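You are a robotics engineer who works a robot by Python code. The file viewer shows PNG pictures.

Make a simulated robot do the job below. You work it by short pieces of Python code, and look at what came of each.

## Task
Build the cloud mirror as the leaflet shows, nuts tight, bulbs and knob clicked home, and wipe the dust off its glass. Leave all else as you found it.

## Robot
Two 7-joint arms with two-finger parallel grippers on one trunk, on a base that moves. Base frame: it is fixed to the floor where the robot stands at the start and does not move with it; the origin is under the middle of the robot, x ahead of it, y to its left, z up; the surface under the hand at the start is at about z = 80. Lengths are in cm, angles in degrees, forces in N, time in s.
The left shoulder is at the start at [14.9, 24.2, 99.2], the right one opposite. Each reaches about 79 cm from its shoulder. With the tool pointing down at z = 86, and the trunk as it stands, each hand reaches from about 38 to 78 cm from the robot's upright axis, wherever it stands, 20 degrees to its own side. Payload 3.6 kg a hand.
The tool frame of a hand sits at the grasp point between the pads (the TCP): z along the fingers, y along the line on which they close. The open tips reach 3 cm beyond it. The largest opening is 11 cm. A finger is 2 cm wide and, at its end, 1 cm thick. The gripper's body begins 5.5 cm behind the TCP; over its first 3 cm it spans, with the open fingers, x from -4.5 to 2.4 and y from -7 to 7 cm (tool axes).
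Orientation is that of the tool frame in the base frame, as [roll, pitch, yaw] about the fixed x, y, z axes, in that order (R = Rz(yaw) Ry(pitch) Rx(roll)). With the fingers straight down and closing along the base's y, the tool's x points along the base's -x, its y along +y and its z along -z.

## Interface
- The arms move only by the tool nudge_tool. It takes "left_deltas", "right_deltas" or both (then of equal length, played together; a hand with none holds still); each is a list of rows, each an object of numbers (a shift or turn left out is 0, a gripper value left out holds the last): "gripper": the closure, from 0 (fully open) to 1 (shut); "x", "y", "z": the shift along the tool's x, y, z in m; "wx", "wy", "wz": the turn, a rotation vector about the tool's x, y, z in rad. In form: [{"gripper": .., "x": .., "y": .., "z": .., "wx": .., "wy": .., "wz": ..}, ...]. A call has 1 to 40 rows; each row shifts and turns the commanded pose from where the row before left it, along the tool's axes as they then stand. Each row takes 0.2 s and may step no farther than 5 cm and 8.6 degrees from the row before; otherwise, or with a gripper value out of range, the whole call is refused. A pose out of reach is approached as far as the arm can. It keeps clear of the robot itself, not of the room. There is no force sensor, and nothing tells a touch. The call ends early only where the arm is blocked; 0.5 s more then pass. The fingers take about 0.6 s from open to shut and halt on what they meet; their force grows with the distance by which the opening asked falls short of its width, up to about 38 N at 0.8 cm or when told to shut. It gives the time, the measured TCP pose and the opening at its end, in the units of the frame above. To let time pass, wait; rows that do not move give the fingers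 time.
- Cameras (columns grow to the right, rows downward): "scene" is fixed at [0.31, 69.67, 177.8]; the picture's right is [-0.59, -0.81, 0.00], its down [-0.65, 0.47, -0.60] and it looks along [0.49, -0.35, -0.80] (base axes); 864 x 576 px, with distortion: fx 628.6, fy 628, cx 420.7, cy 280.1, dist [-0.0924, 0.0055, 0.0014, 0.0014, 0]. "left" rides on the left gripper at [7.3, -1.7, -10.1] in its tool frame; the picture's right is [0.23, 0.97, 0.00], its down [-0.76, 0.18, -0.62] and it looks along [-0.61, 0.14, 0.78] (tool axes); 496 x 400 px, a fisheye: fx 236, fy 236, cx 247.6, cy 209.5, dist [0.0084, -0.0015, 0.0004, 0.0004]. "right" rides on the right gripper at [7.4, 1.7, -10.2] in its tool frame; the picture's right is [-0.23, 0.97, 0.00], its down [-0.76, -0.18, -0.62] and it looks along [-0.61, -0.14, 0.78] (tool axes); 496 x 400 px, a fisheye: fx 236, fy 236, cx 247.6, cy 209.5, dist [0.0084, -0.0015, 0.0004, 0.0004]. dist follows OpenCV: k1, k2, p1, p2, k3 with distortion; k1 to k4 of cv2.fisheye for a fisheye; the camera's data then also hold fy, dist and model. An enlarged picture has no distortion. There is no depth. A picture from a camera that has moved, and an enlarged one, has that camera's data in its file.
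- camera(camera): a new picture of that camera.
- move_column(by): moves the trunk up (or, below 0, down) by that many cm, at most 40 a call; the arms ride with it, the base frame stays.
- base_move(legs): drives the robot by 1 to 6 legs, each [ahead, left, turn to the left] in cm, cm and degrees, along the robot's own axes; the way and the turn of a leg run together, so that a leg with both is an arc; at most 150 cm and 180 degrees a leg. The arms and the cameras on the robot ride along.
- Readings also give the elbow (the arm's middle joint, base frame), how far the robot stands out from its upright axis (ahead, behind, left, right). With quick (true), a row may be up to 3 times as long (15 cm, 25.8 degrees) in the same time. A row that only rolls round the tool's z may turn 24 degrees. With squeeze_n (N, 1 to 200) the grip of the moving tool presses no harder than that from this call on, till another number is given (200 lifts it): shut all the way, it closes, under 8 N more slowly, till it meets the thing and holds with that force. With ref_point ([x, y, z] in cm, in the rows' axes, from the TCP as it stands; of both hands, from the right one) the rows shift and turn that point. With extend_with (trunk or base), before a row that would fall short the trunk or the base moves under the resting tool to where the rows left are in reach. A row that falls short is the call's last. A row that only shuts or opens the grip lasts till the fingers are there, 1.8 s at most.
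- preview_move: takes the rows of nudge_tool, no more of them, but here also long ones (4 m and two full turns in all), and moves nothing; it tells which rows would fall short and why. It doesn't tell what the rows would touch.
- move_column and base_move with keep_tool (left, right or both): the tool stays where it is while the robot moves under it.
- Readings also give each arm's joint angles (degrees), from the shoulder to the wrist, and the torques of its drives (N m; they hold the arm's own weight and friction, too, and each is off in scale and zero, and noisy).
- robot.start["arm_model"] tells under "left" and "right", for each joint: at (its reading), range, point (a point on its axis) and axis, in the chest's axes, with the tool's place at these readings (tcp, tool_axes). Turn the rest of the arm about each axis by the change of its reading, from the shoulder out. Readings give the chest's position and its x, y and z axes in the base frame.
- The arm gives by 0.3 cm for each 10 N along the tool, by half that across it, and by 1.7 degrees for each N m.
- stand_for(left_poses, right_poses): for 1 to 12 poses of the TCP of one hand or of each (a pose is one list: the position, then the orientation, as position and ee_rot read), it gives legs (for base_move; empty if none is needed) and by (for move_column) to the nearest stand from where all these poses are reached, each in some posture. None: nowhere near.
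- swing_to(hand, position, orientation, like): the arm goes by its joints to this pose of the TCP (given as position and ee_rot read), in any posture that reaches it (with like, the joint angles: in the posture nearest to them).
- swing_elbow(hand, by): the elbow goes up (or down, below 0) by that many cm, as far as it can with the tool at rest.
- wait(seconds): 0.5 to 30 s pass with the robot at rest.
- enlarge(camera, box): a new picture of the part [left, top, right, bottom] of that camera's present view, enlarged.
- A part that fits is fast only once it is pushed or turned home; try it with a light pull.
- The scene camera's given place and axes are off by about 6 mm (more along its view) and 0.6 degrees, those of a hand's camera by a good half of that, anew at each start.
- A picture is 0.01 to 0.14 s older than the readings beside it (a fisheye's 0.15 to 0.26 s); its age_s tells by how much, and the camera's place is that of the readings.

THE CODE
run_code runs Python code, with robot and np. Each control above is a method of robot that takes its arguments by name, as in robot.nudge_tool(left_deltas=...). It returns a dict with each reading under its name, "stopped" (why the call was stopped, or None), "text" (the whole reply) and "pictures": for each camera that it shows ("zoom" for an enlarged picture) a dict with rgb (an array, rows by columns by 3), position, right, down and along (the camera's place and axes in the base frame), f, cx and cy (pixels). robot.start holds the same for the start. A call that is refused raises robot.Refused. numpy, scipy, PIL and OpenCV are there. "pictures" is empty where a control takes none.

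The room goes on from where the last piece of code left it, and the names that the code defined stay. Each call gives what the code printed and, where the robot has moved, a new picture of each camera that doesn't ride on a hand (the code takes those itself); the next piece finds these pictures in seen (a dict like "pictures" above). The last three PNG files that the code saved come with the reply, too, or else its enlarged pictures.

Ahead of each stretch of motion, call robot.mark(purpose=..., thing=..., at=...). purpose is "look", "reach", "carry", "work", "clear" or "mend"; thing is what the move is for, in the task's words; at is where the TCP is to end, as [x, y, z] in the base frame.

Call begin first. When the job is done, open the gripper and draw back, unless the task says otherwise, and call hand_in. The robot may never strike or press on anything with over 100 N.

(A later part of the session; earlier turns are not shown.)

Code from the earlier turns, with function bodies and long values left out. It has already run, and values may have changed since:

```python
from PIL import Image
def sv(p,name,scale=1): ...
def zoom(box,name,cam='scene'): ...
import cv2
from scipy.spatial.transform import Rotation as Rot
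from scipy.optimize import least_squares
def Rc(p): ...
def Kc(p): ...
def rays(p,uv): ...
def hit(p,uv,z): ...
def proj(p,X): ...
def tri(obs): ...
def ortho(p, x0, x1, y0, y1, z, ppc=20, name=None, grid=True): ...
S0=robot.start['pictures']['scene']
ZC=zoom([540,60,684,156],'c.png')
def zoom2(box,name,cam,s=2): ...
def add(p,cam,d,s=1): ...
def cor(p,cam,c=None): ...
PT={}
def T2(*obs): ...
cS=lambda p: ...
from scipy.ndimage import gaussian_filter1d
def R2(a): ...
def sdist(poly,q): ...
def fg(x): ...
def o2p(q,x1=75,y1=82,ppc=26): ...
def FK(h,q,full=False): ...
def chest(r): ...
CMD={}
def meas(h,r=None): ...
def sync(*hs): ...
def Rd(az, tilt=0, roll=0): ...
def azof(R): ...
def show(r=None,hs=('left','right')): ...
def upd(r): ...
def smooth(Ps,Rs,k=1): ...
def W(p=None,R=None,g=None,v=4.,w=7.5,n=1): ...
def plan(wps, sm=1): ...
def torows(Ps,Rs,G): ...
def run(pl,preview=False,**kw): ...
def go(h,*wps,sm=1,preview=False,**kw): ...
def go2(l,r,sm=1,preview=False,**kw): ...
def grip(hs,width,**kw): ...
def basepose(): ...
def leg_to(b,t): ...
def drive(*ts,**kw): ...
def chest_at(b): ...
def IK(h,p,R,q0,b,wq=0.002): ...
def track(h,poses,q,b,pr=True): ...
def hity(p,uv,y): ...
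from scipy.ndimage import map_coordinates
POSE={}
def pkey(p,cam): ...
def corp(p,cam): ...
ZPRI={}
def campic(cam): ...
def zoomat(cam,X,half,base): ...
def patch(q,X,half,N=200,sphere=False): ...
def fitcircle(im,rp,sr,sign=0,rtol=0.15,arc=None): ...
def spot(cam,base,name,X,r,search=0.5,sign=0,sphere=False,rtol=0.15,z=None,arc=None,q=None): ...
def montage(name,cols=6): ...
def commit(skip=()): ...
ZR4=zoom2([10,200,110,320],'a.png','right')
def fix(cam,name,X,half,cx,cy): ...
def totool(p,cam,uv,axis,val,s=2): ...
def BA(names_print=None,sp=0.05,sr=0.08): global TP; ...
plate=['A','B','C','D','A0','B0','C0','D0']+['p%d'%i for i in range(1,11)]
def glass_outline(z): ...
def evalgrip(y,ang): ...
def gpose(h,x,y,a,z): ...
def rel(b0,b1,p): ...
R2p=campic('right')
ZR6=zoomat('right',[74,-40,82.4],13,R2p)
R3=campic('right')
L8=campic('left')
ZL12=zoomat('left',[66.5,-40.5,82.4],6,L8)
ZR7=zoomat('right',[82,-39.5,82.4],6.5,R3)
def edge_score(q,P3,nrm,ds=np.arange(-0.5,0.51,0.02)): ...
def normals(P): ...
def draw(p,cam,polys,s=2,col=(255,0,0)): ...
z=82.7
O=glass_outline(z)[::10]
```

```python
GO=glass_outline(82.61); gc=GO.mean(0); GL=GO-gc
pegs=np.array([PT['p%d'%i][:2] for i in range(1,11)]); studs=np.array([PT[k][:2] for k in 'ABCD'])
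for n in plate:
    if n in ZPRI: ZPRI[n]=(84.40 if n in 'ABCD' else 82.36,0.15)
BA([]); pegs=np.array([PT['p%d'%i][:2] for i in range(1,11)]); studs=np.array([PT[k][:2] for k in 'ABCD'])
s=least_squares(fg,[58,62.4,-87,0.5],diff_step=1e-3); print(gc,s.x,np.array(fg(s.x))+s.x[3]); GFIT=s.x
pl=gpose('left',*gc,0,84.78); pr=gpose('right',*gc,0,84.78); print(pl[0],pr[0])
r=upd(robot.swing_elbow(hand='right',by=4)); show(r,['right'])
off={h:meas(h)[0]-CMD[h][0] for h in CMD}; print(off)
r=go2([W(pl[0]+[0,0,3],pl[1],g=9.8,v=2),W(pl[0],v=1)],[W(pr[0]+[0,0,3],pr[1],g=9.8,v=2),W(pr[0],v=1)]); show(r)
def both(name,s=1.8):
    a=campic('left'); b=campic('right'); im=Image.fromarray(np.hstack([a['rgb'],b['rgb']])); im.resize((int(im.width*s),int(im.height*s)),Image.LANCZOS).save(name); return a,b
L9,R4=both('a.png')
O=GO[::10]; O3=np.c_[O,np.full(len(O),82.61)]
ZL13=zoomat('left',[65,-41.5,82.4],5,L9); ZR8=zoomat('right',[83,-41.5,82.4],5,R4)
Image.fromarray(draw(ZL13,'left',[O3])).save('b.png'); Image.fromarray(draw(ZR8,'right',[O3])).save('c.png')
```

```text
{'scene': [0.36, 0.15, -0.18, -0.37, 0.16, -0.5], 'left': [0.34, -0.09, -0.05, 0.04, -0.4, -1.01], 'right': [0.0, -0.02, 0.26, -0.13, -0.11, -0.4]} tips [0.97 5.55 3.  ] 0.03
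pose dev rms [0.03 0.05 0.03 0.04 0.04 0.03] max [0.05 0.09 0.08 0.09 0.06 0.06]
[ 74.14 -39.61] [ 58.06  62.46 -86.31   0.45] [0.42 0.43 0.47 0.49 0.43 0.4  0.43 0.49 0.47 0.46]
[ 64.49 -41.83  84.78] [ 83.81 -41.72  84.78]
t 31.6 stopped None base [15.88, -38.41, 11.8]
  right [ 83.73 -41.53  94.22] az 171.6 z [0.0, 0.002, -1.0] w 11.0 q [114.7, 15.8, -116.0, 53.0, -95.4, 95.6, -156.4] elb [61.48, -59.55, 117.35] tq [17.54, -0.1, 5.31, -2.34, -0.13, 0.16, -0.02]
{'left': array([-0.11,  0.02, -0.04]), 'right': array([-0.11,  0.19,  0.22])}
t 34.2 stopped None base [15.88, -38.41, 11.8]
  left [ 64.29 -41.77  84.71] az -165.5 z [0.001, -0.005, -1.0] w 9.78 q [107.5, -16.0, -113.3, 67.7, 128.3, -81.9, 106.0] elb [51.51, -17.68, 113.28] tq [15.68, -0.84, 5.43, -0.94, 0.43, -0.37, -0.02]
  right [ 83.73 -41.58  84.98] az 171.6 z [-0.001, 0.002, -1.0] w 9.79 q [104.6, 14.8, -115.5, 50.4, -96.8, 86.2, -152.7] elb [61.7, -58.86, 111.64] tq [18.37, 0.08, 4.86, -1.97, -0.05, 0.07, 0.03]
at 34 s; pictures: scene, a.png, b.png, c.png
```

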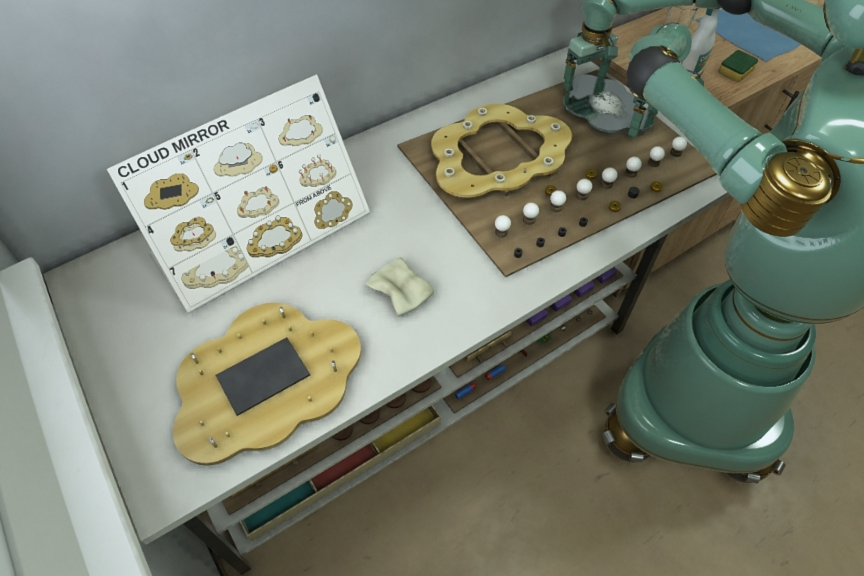

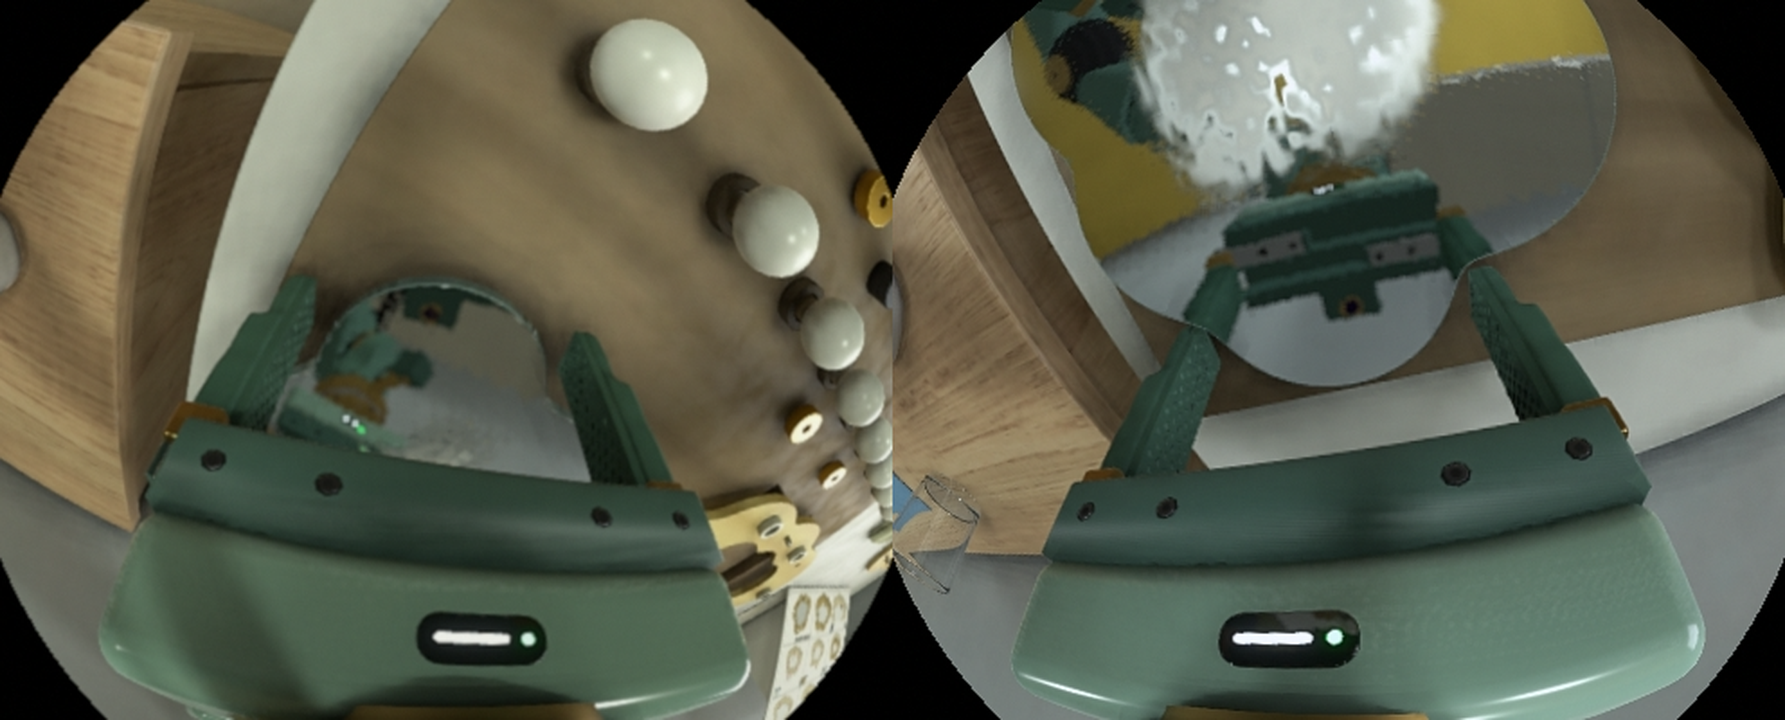

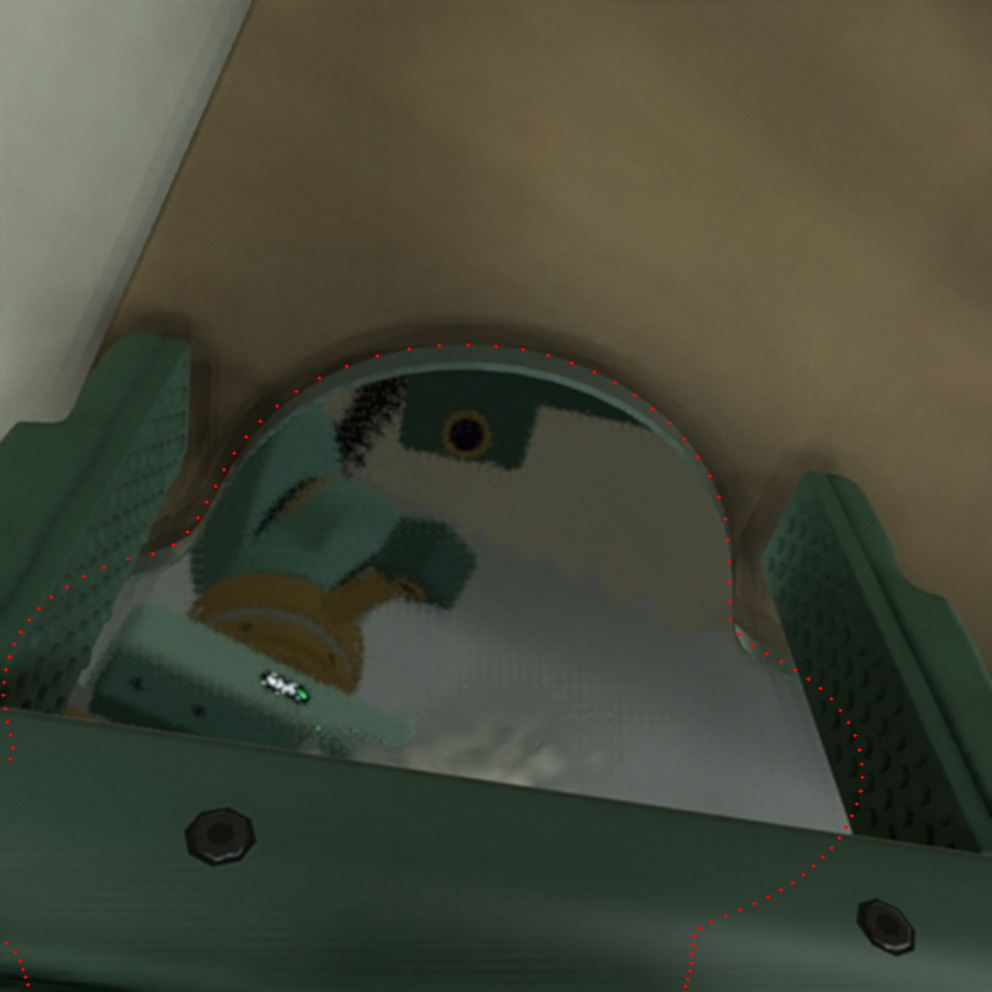

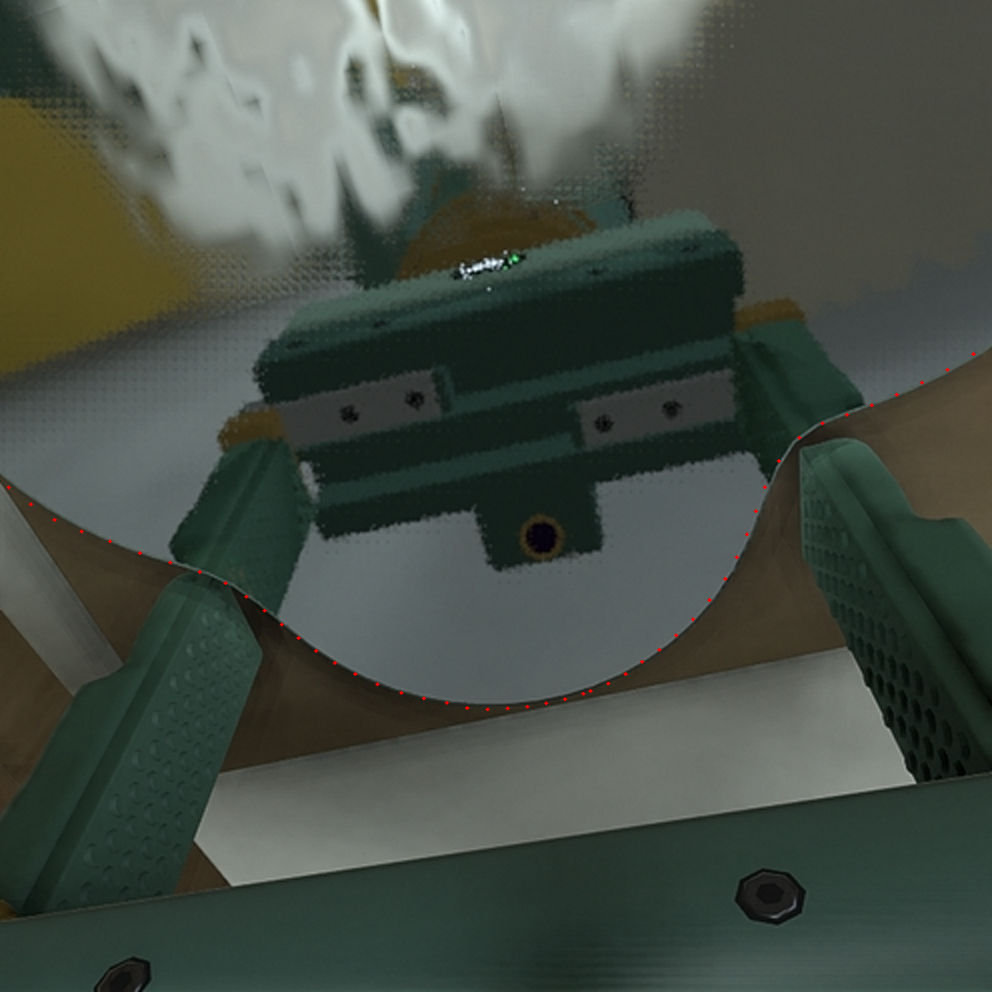

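```python
for n in ['b5','b6','b7','b8']:
    Y=spot('left',L9,n,PT[n],1.6,0.5,sphere=True,rtol=.08); print(n,None if Y is None else Y-PT[n])
montage('a.png',4)
print(L9['position'],ZL13['position'],L9['along'],ZL13['along'],meas('left')[0])
P,R=meas('left'); print(R.T@(L9['position']-P), R.T@L9['along'])
Image.fromarray(draw(L9,'left',[O3])).save('b.png')
```

```text
b5 [0.19 0.08 0.15]
b6 [0.19 0.1  0.13]
b7 [0.19 0.14 0.09]
b8 [0.17 0.16 0.01]
[ 57.73 -45.26  94.77] [ 57.73 -45.26  94.77] [ 0.55  0.29 -0.78] [ 0.55  0.29 -0.78] [ 64.29 -41.77  84.71]
[  7.22  -1.79 -10.05] [-0.61  0.14  0.78]
at 34 s; pictures: a.png, b.png
```

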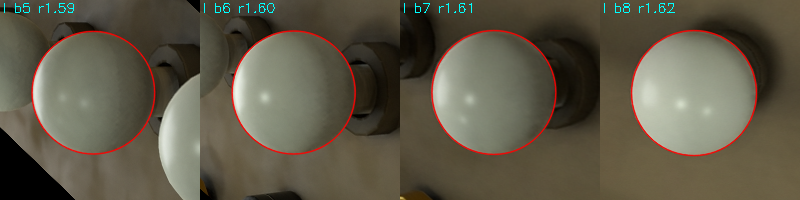

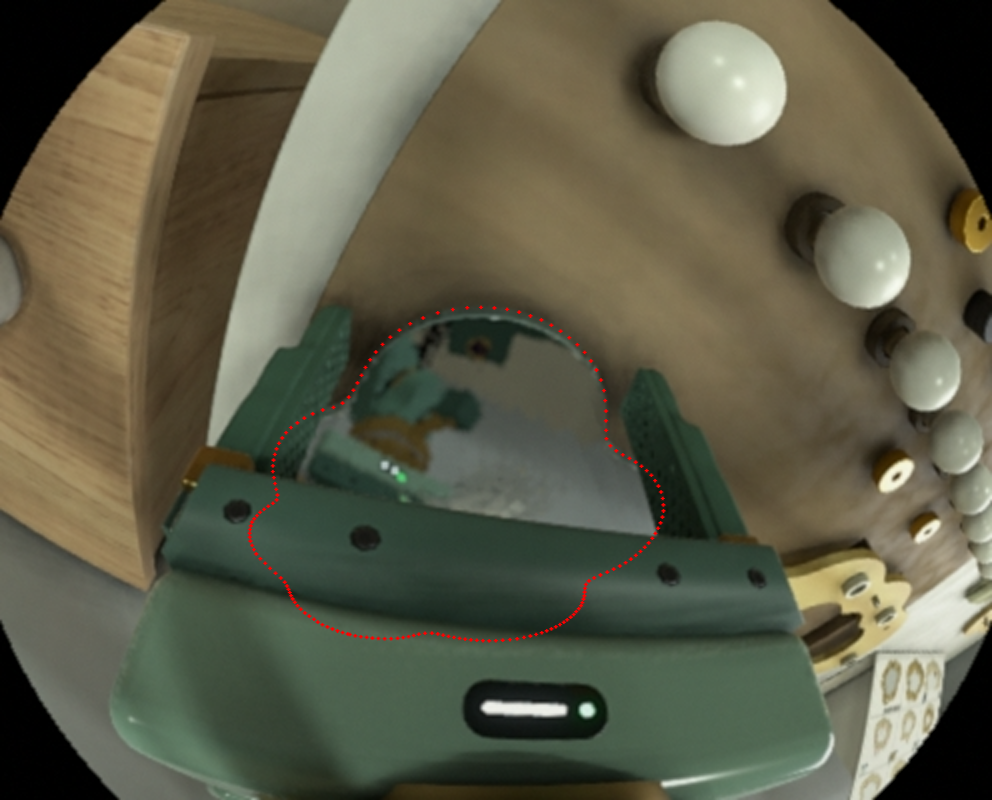

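```python
commit(); BA(['b7','b8'],sp=0.1,sr=0.12)
robot.mark(purpose='reach',thing='mirror glass (both end lobes)',at=[83.8,-41.7,84.8])
r=go2([W(CMD['left'][0]+[0.42,0.05,0.15],g=9.2,n=2),W(g=8.8,n=2),W(g=8.4,n=2)],[W(CMD['right'][0]+[0.05,-0.1,-0.2],g=9.2,n=2),W(g=8.8,n=2),W(g=8.4,n=2)],squeeze_n=24)
show(r)
r=grip(['left','right'],7.6,squeeze_n=24); show(r)
L10,R5=both('a.png')
ZL14=zoomat('left',[65,-41.5,82.4],5,L10); ZR9=zoomat('right',[83,-41.5,82.4],5,R5)
Image.fromarray(draw(ZL14,'left',[O3])).save('b.png'); Image.fromarray(draw(ZR9,'right',[O3])).save('c.png')
```

```text
{'scene': [0.33, 0.16, -0.17, -0.37, 0.2, -0.44], 'left': [0.39, -0.08, -0.01, 0.05, -0.41, -0.97], 'right': [0.0, 0.02, 0.28, -0.12, -0.12, -0.37]} tips [0.97 5.53 3.  ] 0.03
pose dev rms [0.03 0.05 0.03 0.06 0.08 0.04] max [0.06 0.09 0.06 0.12 0.18 0.07]
b7 [ 54.18 -34.47  83.58] [0.01 0.01 0.02 0.01 0.01 0.01 0.  ]
b8 [ 53.41 -41.43  83.57] [0.01 0.01 0.   0.01 0.01]
t 36.4 stopped None base [15.88, -38.41, 11.8]
  left [ 64.54 -41.79  84.91] az -165.4 z [-0.002, 0.001, -1.0] w 8.79 q [107.4, -16.4, -113.1, 66.3, 129.1, -82.8, 105.6] elb [51.35, -17.85, 113.11] tq [16.46, 0.28, 5.29, -1.49, -0.27, -0.11, -0.07]
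  right [ 83.94 -41.93  84.67] az 171.7 z [0.002, 0.001, -1.0] w 8.78 q [104.2, 14.8, -115.5, 49.9, -96.8, 85.9, -153.0] elb [61.68, -59.01, 111.5] tq [17.38, -2.04, 5.14, -0.83, 0.74, 0.89, 0.27]
t 37.5 stopped None base [15.88, -38.41, 11.8]
  left [ 64.52 -41.82  85.02] az -165.6 z [-0.007, -0.002, -1.0] w 8.8 q [107.4, -16.3, -113.0, 66.4, 129.2, -82.9, 105.4] elb [51.3, -17.56, 112.98] tq [17.42, 1.13, 5.61, -2.44, -0.28, -0.1, 0.02]
  right [ 83.95 -41.96  84.67] az 172.1 z [0.007, -0.001, -1.0] w 8.66 q [104.4, 14.9, -115.6, 50.3, -97.1, 85.7, -153.1] elb [61.68, -59.01, 111.5] tq [17.51, -1.2, 5.1, -0.75, 0.72, 1.05, 0.29]
at 37 s; pictures: scene, a.png, b.png, c.png
```

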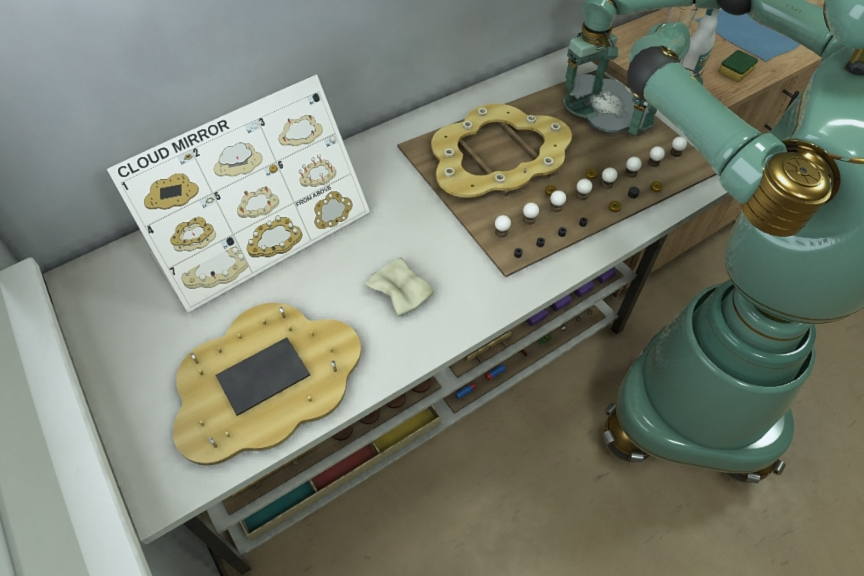

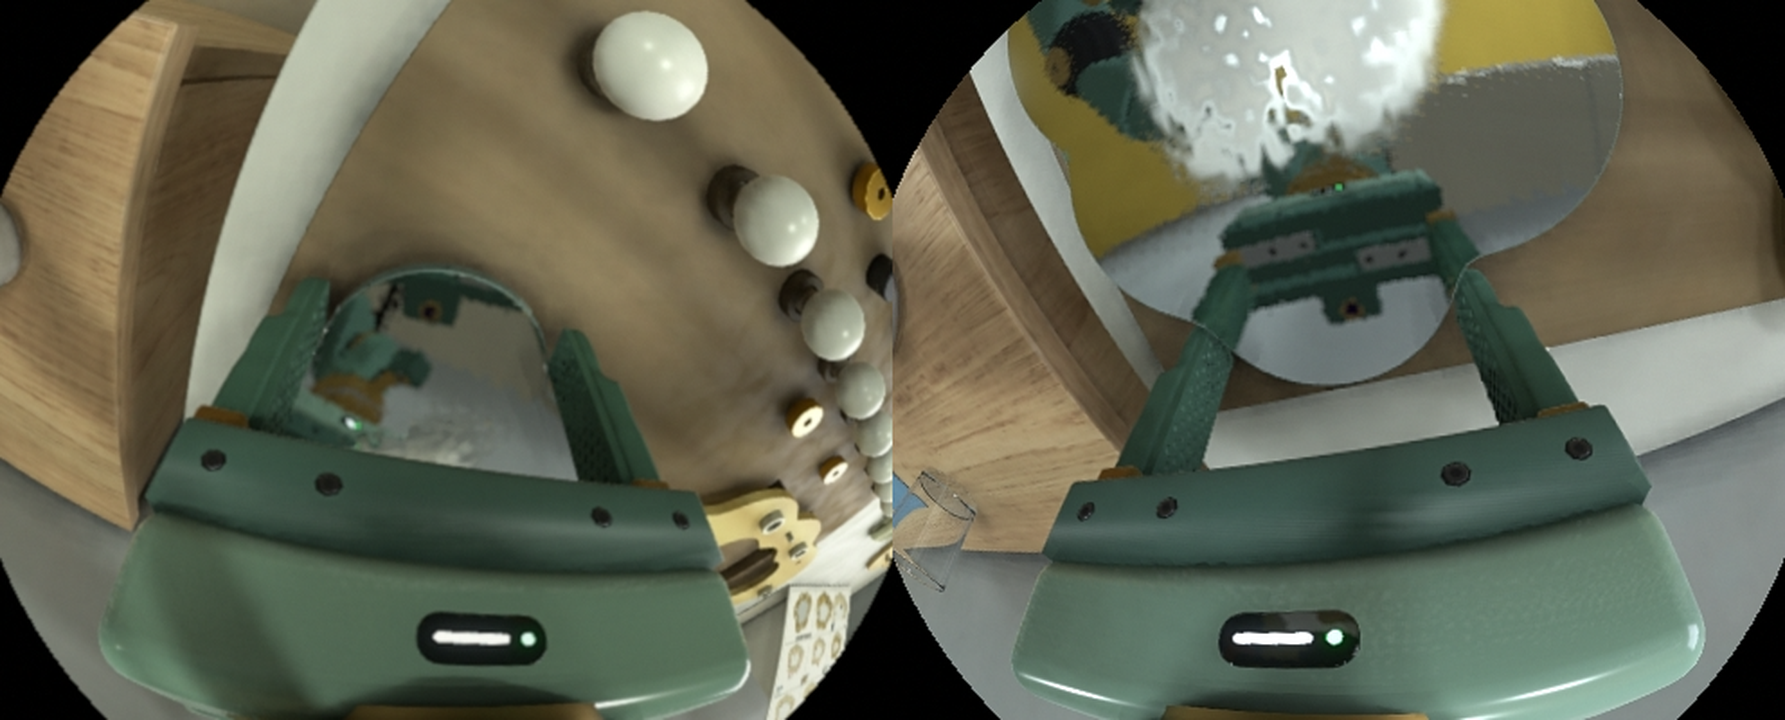

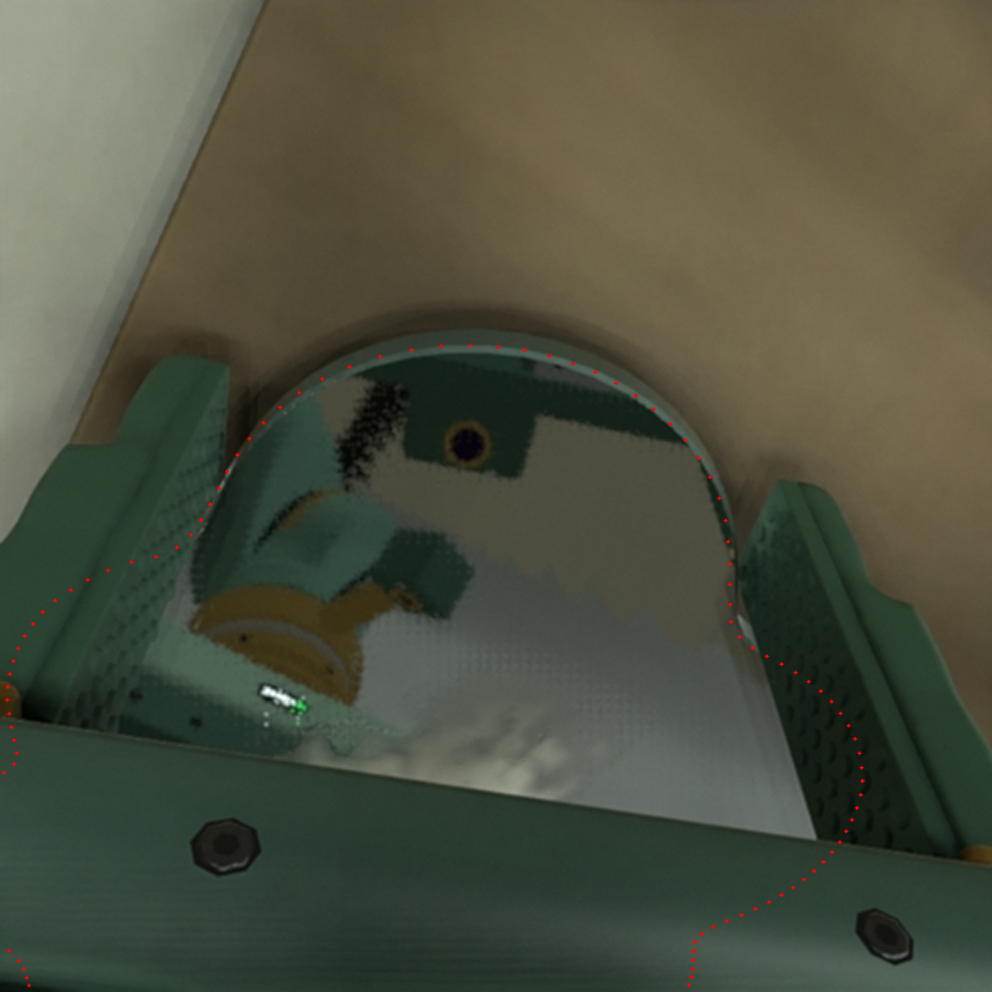

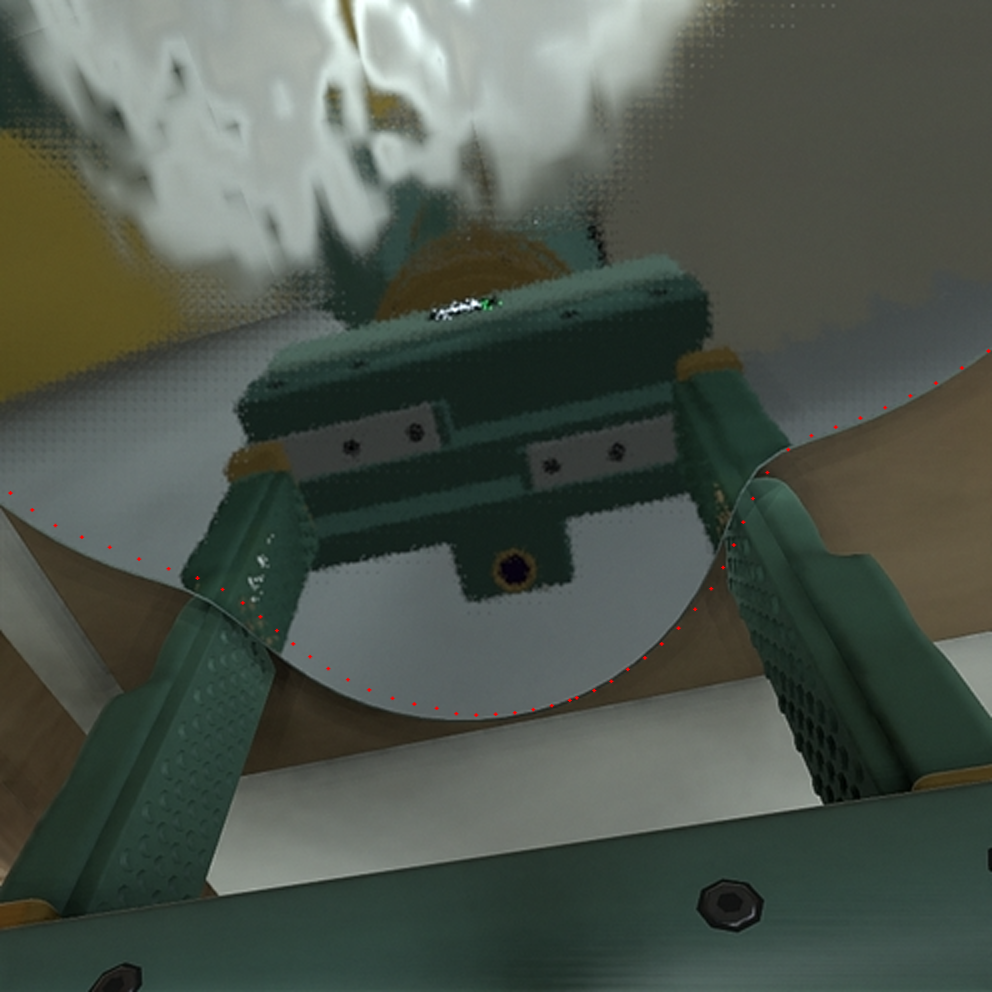

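```python
OBJ={'c':np.r_[gc,82.61],'a':0.}
def rigid(steps,sm=1,preview=False,**kw):
    # steps: (centre xyz, angle, cm per row, deg per row); both hands keep their pose on the held part
    c,a=OBJ['c'],OBJ['a']; T=[np.r_[c,a]]
    for c1,a1,v,w in steps:
        t1=np.r_[c1,a1]; t0=T[-1]; n=max(1,int(np.ceil(np.linalg.norm(t1[:3]-t0[:3])/v-1e-6)),int(np.ceil(abs(t1[3]-t0[3])/w-1e-6)))
        T+=[t0+(t1-t0)*k/n for k in range(1,n+1)]
    T=np.array(T)
    for _ in range(sm):
        P=np.r_[T[:1],T[:1],T,T[-1:],T[-1:]]; T=.25*P[:-2]+.5*P[1:-1]+.25*P[2:]
    pl={}
    for h in ('left','right'):
        Ps=[];Rs=[]
        for t in T:
            Rz=Rot.from_euler('z',t[3]-a,degrees=True).as_matrix(); Ps.append(t[:3]+Rz@(CMD[h][0]-c)); Rs.append(Rz@CMD[h][1])
        pl[h]=(Ps,Rs,[None]*len(T))
    r=run(pl,preview,**kw)
    if not preview: OBJ['c'],OBJ['a']=T[-1][:3].copy(),T[-1][3]
    return r
robot.mark(purpose='carry',thing='mirror glass',at=[56.6,52.7,84.6])
r=rigid([(np.r_[gc,85.6],0,0.6,5)]); show(r)
L11,R6=both('a.png')
zoom([540,60,684,156],'b.png')
B1=basepose(); B2=np.array((14,25,19.)); cE=rel(B2,B1,GFIT[:2]); aE=GFIT[2]-(B2[2]-B1[2]); print(cE,aE)
rigid([(np.r_[gc,91],0,1.5,5),(np.r_[cE,93],aE,2.2,5)],sm=2,preview=True)
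```

```text
t 39.4 stopped None base [15.88, -38.41, 11.8]
  left [ 64.58 -41.85  87.94] az -165.7 z [-0.007, -0.0, -1.0] w 8.78 q [110.7, -15.6, -111.0, 67.6, 132.3, -85.8, 106.5] elb [51.53, -17.63, 114.98] tq [18.48, 2.19, 5.85, -2.65, -0.79, 0.01, 0.01]
  right [ 83.93 -41.76  87.58] az 171.9 z [0.009, 0.002, -1.0] w 8.59 q [107.7, 15.9, -115.6, 52.4, -96.9, 88.3, -153.3] elb [61.71, -59.47, 113.4] tq [17.44, -2.17, 5.75, -0.55, 1.27, 1.36, 0.42]
[64.29 -6.77] -93.51067640097283
preview 27 every row is in reach
at 39 s; pictures: scene, a.png, b.png
```

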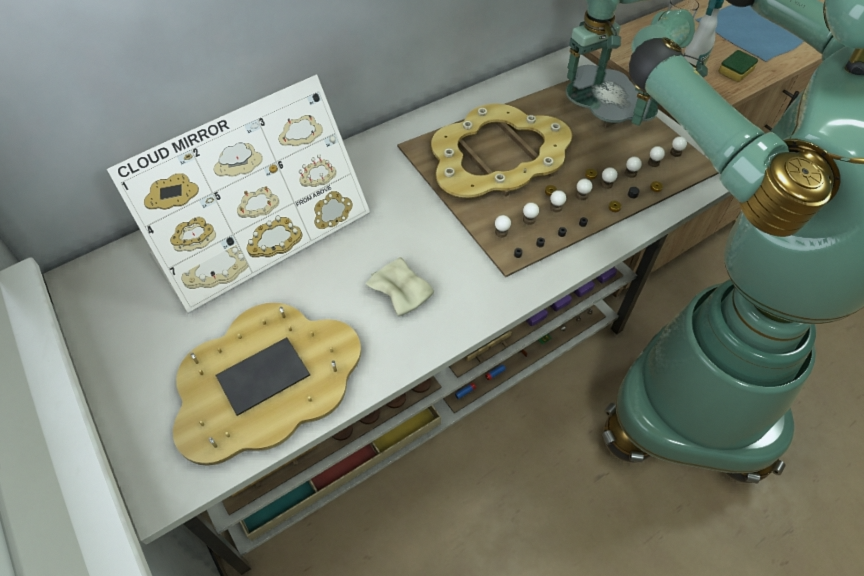

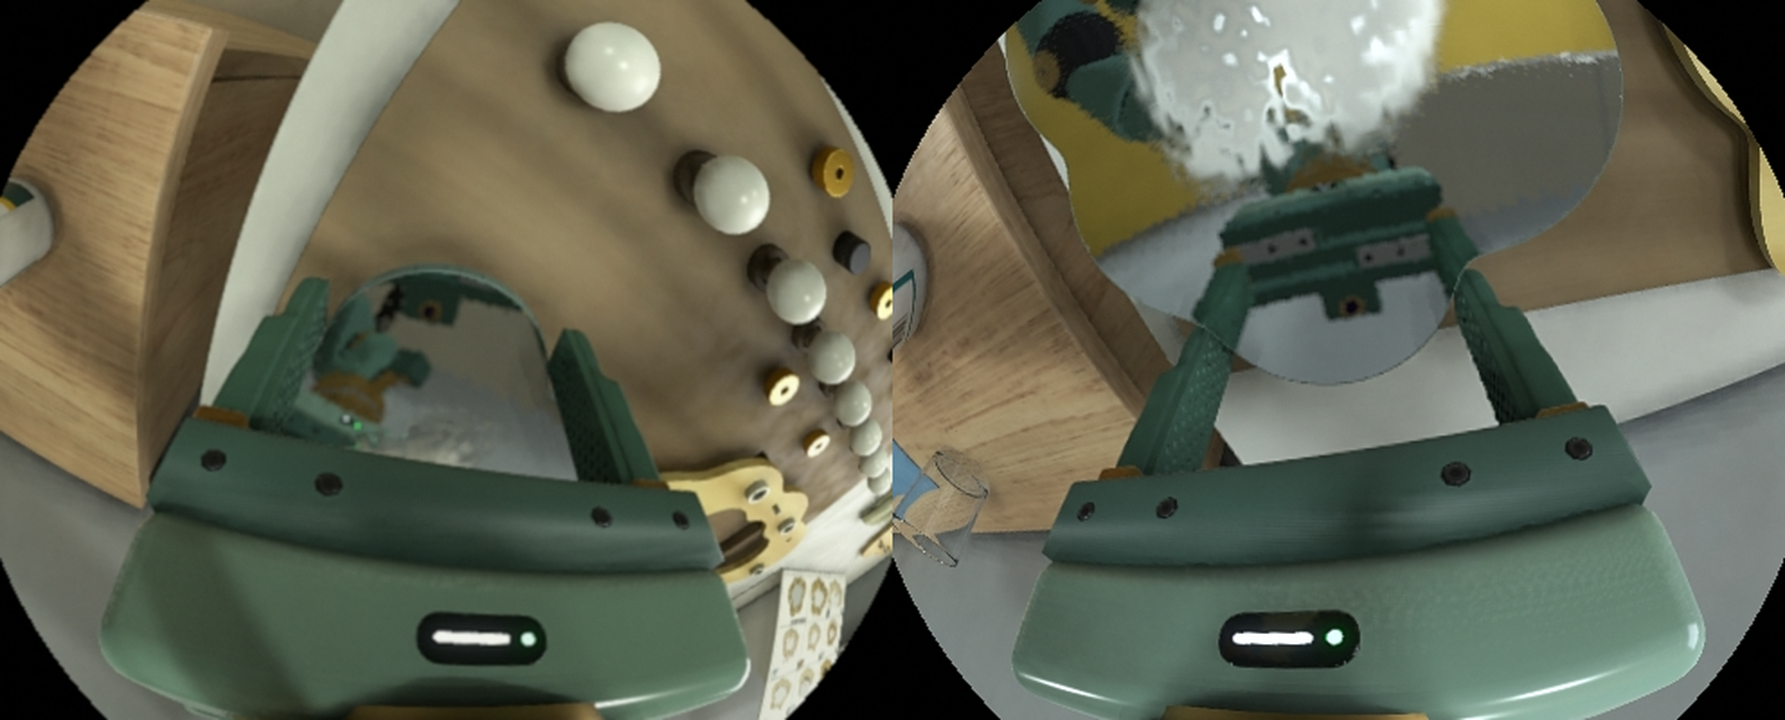

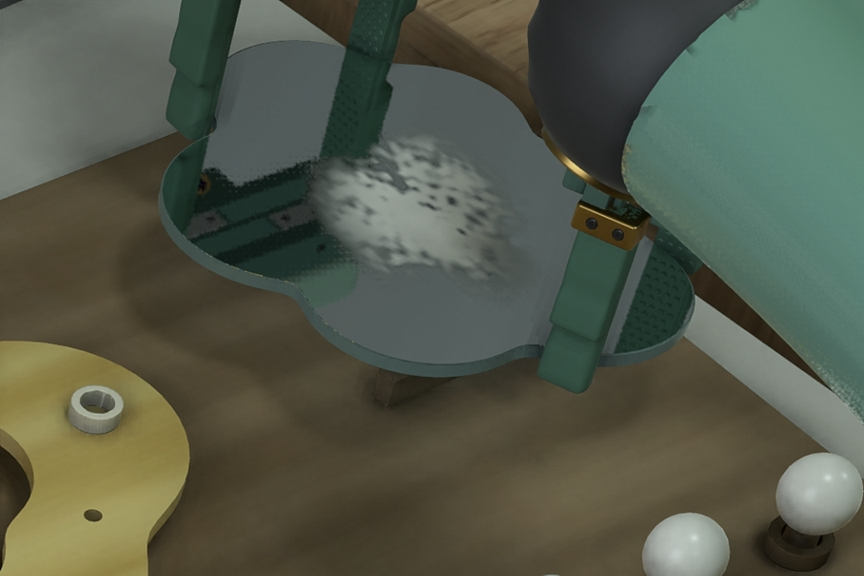

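```python
r=rigid([(np.r_[gc,90],0,1.5,5),(np.r_[cE,91],aE,2.0,4.5)],sm=2); show(r)
L12,R7=both('a.png')
B1=basepose()
for h in ('left','right'): print(h,'elbow at the plate',rel(B1,B2,r[h+'_elbow']),r[h+'_elbow'][2])
print(r['stands out'])
```

```text
t 45.5 stopped None base [15.88, -38.42, 11.8]
  left [62.48  3.03 93.28] az 101.0 z [0.005, 0.013, -1.0] w 8.74 q [105.6, 54.0, -93.5, 96.1, 125.6, -108.1, -14.2] elb [35.75, 14.85, 112.65] tq [15.53, -5.28, 8.72, 3.41, 2.27, 1.57, 0.08]
  right [ 61.38 -16.52  92.89] az 77.8 z [-0.007, -0.007, -1.0] w 8.35 q [113.8, -12.5, -105.8, 66.3, -99.8, 94.1, -18.9] elb [57.33, -44.75, 117.0] tq [15.7, -1.67, 8.6, -1.71, -0.02, -1.78, -0.22]
left elbow at the plate [27.04 80.34] 112.65
right elbow at the plate [55.92 23.91] 117.0
[59.7, 32.7, 54.5, 30.5]
at 45 s; pictures: scene, a.png
```

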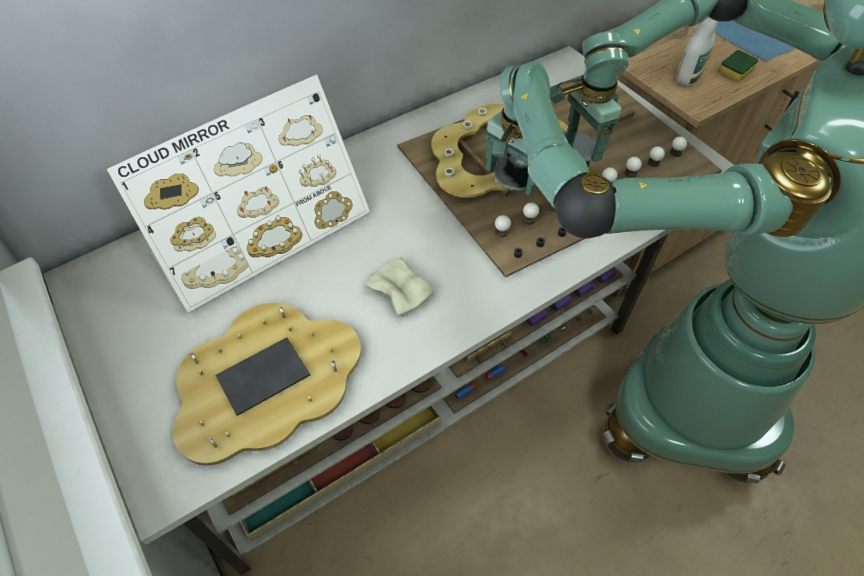

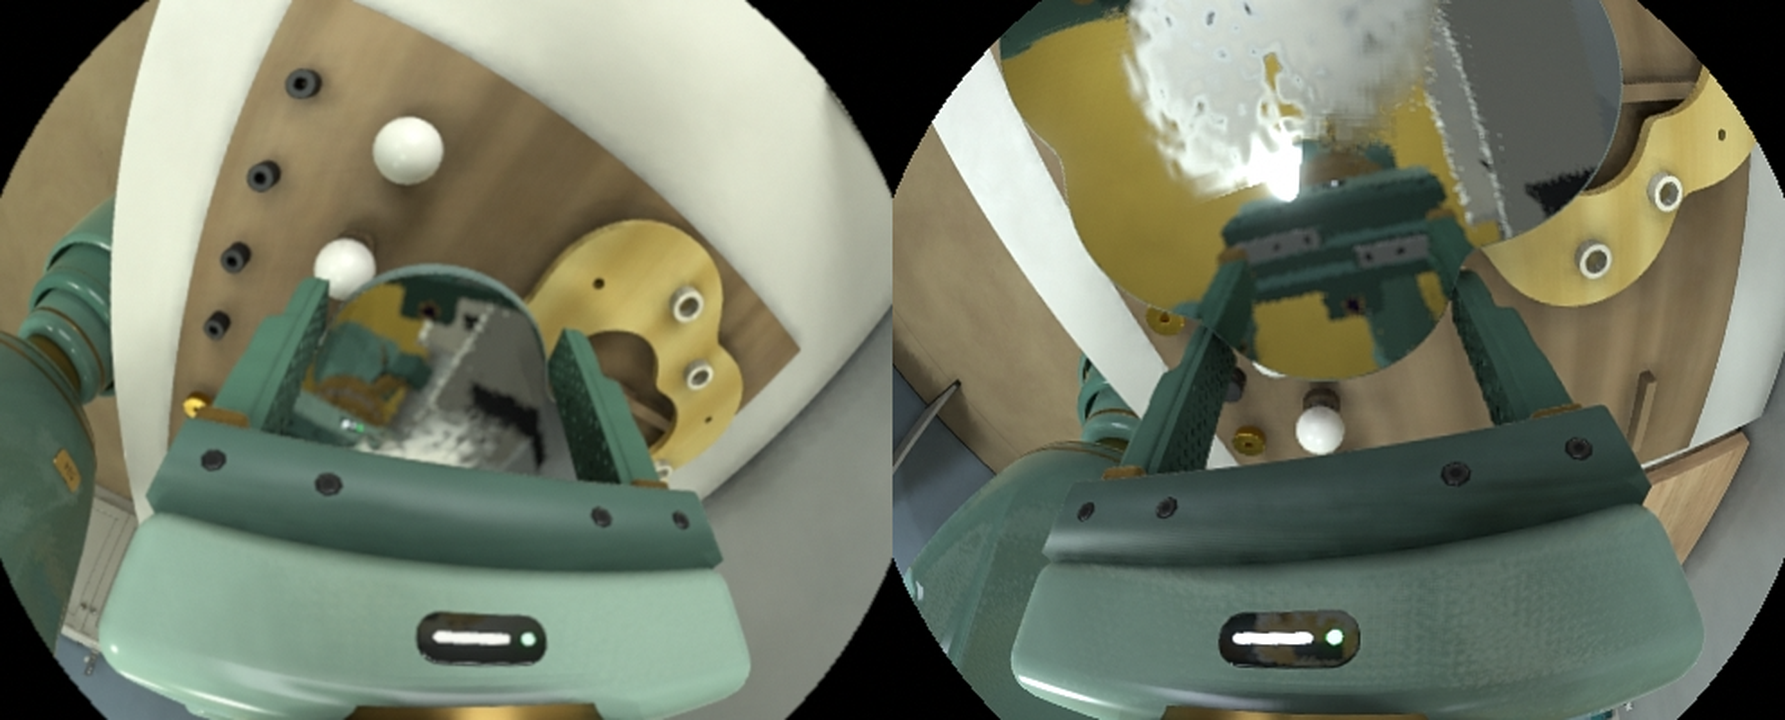

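```python
for n in ['s1','s2','s3']: spot('left',L12,n,PT[n],0.36,0.5,sign=1,rtol=.08)
spot('left',L12,'b1',PT['b1'],1.6,0.6,sphere=True,rtol=.05)
for n in ['hD','hC']: spot('left',L12,n,PT[n],0.37,0.6,sign=1,rtol=.05)
for n in ['k7','k6']: spot('left',L12,n,PT[n],1.05,0.6,rtol=.05)
for n in ['k2','k3']: spot('right',R7,n,PT[n],1.05,0.6,rtol=.05)
spot('right',R7,'hB',PT['hB'],0.37,0.6,sign=1,rtol=.05); spot('right',R7,'b6',PT['b6'],1.6,0.6,sphere=True,rtol=.05)
montage('a.png',6)
def drive_hold(*ts):
    old={h:(CMD[h],meas(h)) for h in CMD}; r=drive(*ts)
    # rigid motion of the pair, from the two hands' readings
    da=np.mean([(azof(meas(h)[1])-azof(old[h][1][1])+180)%360-180 for h in CMD]); Rz=Rot.from_euler('z',da,degrees=True).as_matrix()
    m0=np.mean([old[h][1][0] for h in CMD],0); m1=np.mean([meas(h)[0] for h in CMD],0); m1[2]=m0[2]
    for h in CMD: CMD[h]=(m1+Rz@(old[h][0][0]-m0),Rz@old[h][0][1])
    OBJ['c']=m1+Rz@(OBJ['c']-m0); OBJ['a']+=da
    return r
r=drive_hold(B2); show(r); print(OBJ,GFIT)
L13,R8=both('b.png')
```

```text
t 49.1 stopped None base [14.33, 24.7, 18.6]
  left [55.71 71.33 93.31] az 107.9 z [0.003, 0.012, -1.0] w 8.74 q [105.5, 54.1, -93.5, 96.0, 125.7, -108.1, -14.3] elb [27.61, 80.12, 112.79] tq [15.88, -5.72, 8.07, 3.23, 2.29, 1.27, 0.18]
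  right [56.91 51.98 93.03] az 84.6 z [-0.005, -0.012, -1.0] w 8.35 q [113.9, -12.7, -105.9, 66.0, -99.7, 94.4, -19.1] elb [56.02, 23.76, 116.76] tq [14.72, -1.37, 8.76, -2.07, -0.01, -1.76, -0.17]
{'c': array([58.66, 61.91, 91.  ]), 'a': np.float64(-86.66067640097282)} [ 58.06  62.46 -86.31   0.45]
at 49 s; pictures: scene, a.png, b.png
```

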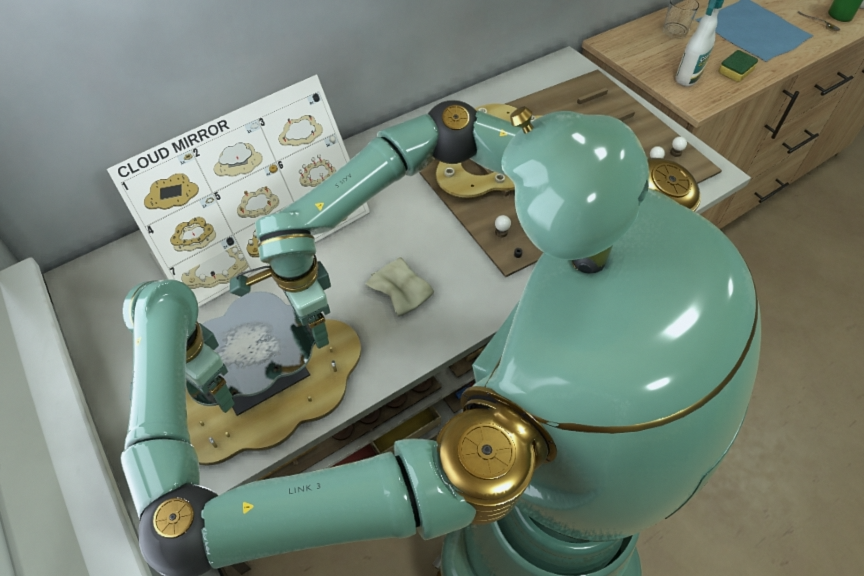

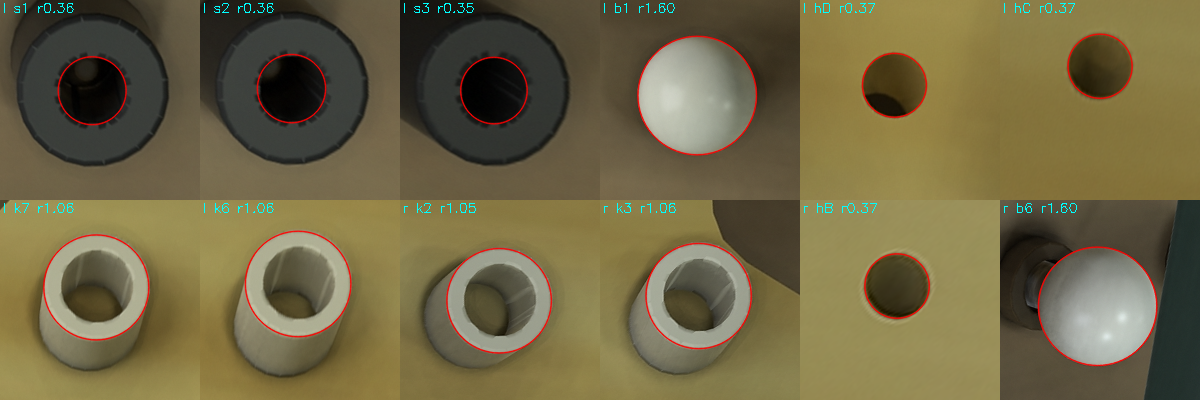

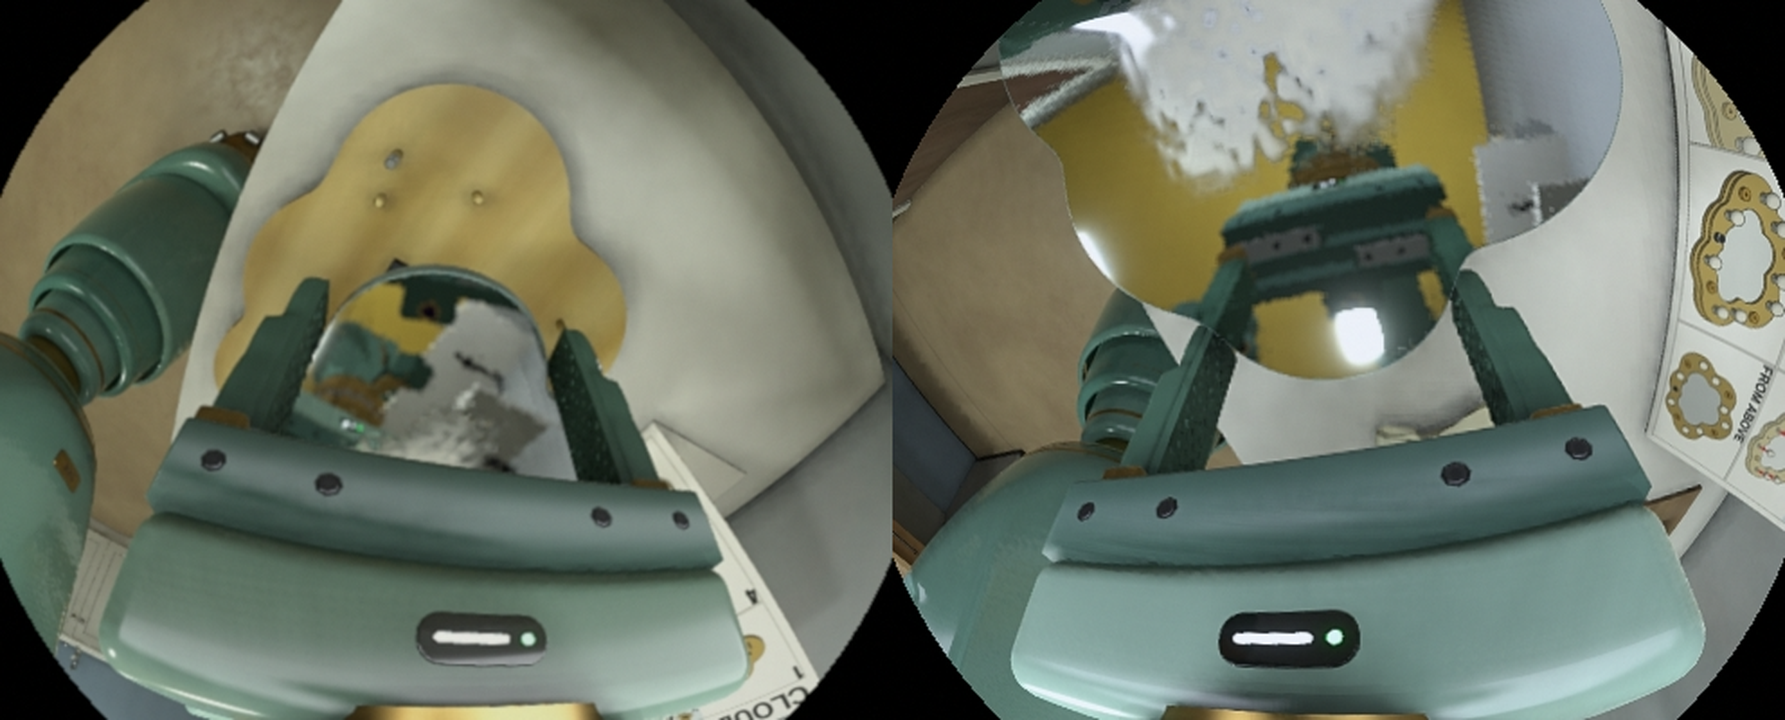

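```python
commit(); BA(['b1','s1','hA','hB','hC','hD','A','D'],sp=0.1,sr=0.12)
pegs=np.array([PT['p%d'%i][:2] for i in range(1,11)]); studs=np.array([PT[k][:2] for k in 'ABCD'])
s=least_squares(fg,GFIT,diff_step=1e-3); GFIT=s.x; print(GFIT)
r=rigid([(np.r_[GFIT[:2],85.8],GFIT[2],1.2,3)]); show(r)
L14,R9=both('a.png')
ZS1=zoom([185,305,345,445],'b.png')
def outline3(x,OL=None,dz=0):
    OL=GL if OL is None else OL
    R=Rot.from_euler('zyx',x[3:6],degrees=True).as_matrix(); return np.c_[OL,np.full(len(OL),dz)]@R.T+x[:3]
xg=np.r_[OBJ['c'],OBJ['a'],0,0]
Image.fromarray(draw(ZS1,'scene',[outline3(xg)[::12]],1.5)).save('b.png')
```

```text
{'scene': [0.24, 0.21, -0.21, -0.31, 0.37, -0.42], 'left': [0.47, -0.03, 0.02, 0.06, -0.43, -0.96], 'right': [0.11, -0.0, 0.28, -0.12, -0.15, -0.35]} tips [0.97 5.52 3.  ] 0.02
pose dev rms [0.03 0.05 0.04 0.08 0.07 0.05] max [0.05 0.1  0.07 0.14 0.15 0.12]
b1 [58.79  7.34 83.59] [0.   0.02 0.03 0.01 0.02 0.   0.03 0.  ]
s1 [52.4   8.55 81.92] [0.04 0.02 0.02 0.02 0.02 0.  ]
hA [ 70.09 -18.13  82.91] [0.01 0.01 0.   0.01]
hB [ 85.28 -17.24  82.97] [0.01 0.01 0.   0.01]
hC [87.11 -0.03 82.96] [0.01 0.   0.01]
hD [71.23  5.09 82.88] [0.01 0.01 0.  ]
A [51.5  51.58 84.4 ] [0.]
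D [51.13 74.85 84.4 ] [0.]
[ 58.12  62.46 -86.29   0.45]
t 50.8 stopped None base [14.33, 24.66, 18.6]
  left [55.09 71.96 87.99] az 108.1 z [0.006, 0.011, -1.0] w 8.74 q [98.5, 55.0, -93.2, 96.0, 117.9, -101.3, -17.9] elb [27.67, 80.03, 110.14] tq [14.94, -4.98, 7.67, 4.25, 2.29, 1.24, -0.04]
  right [56.39 52.57 87.76] az 84.8 z [-0.005, -0.015, -1.0] w 8.35 q [108.0, -14.8, -108.7, 63.9, -101.8, 89.8, -16.9] elb [55.9, 24.62, 113.7] tq [15.68, -2.36, 8.88, -2.01, -0.16, -1.94, -0.04]
at 51 s; pictures: scene, a.png, b.png
```

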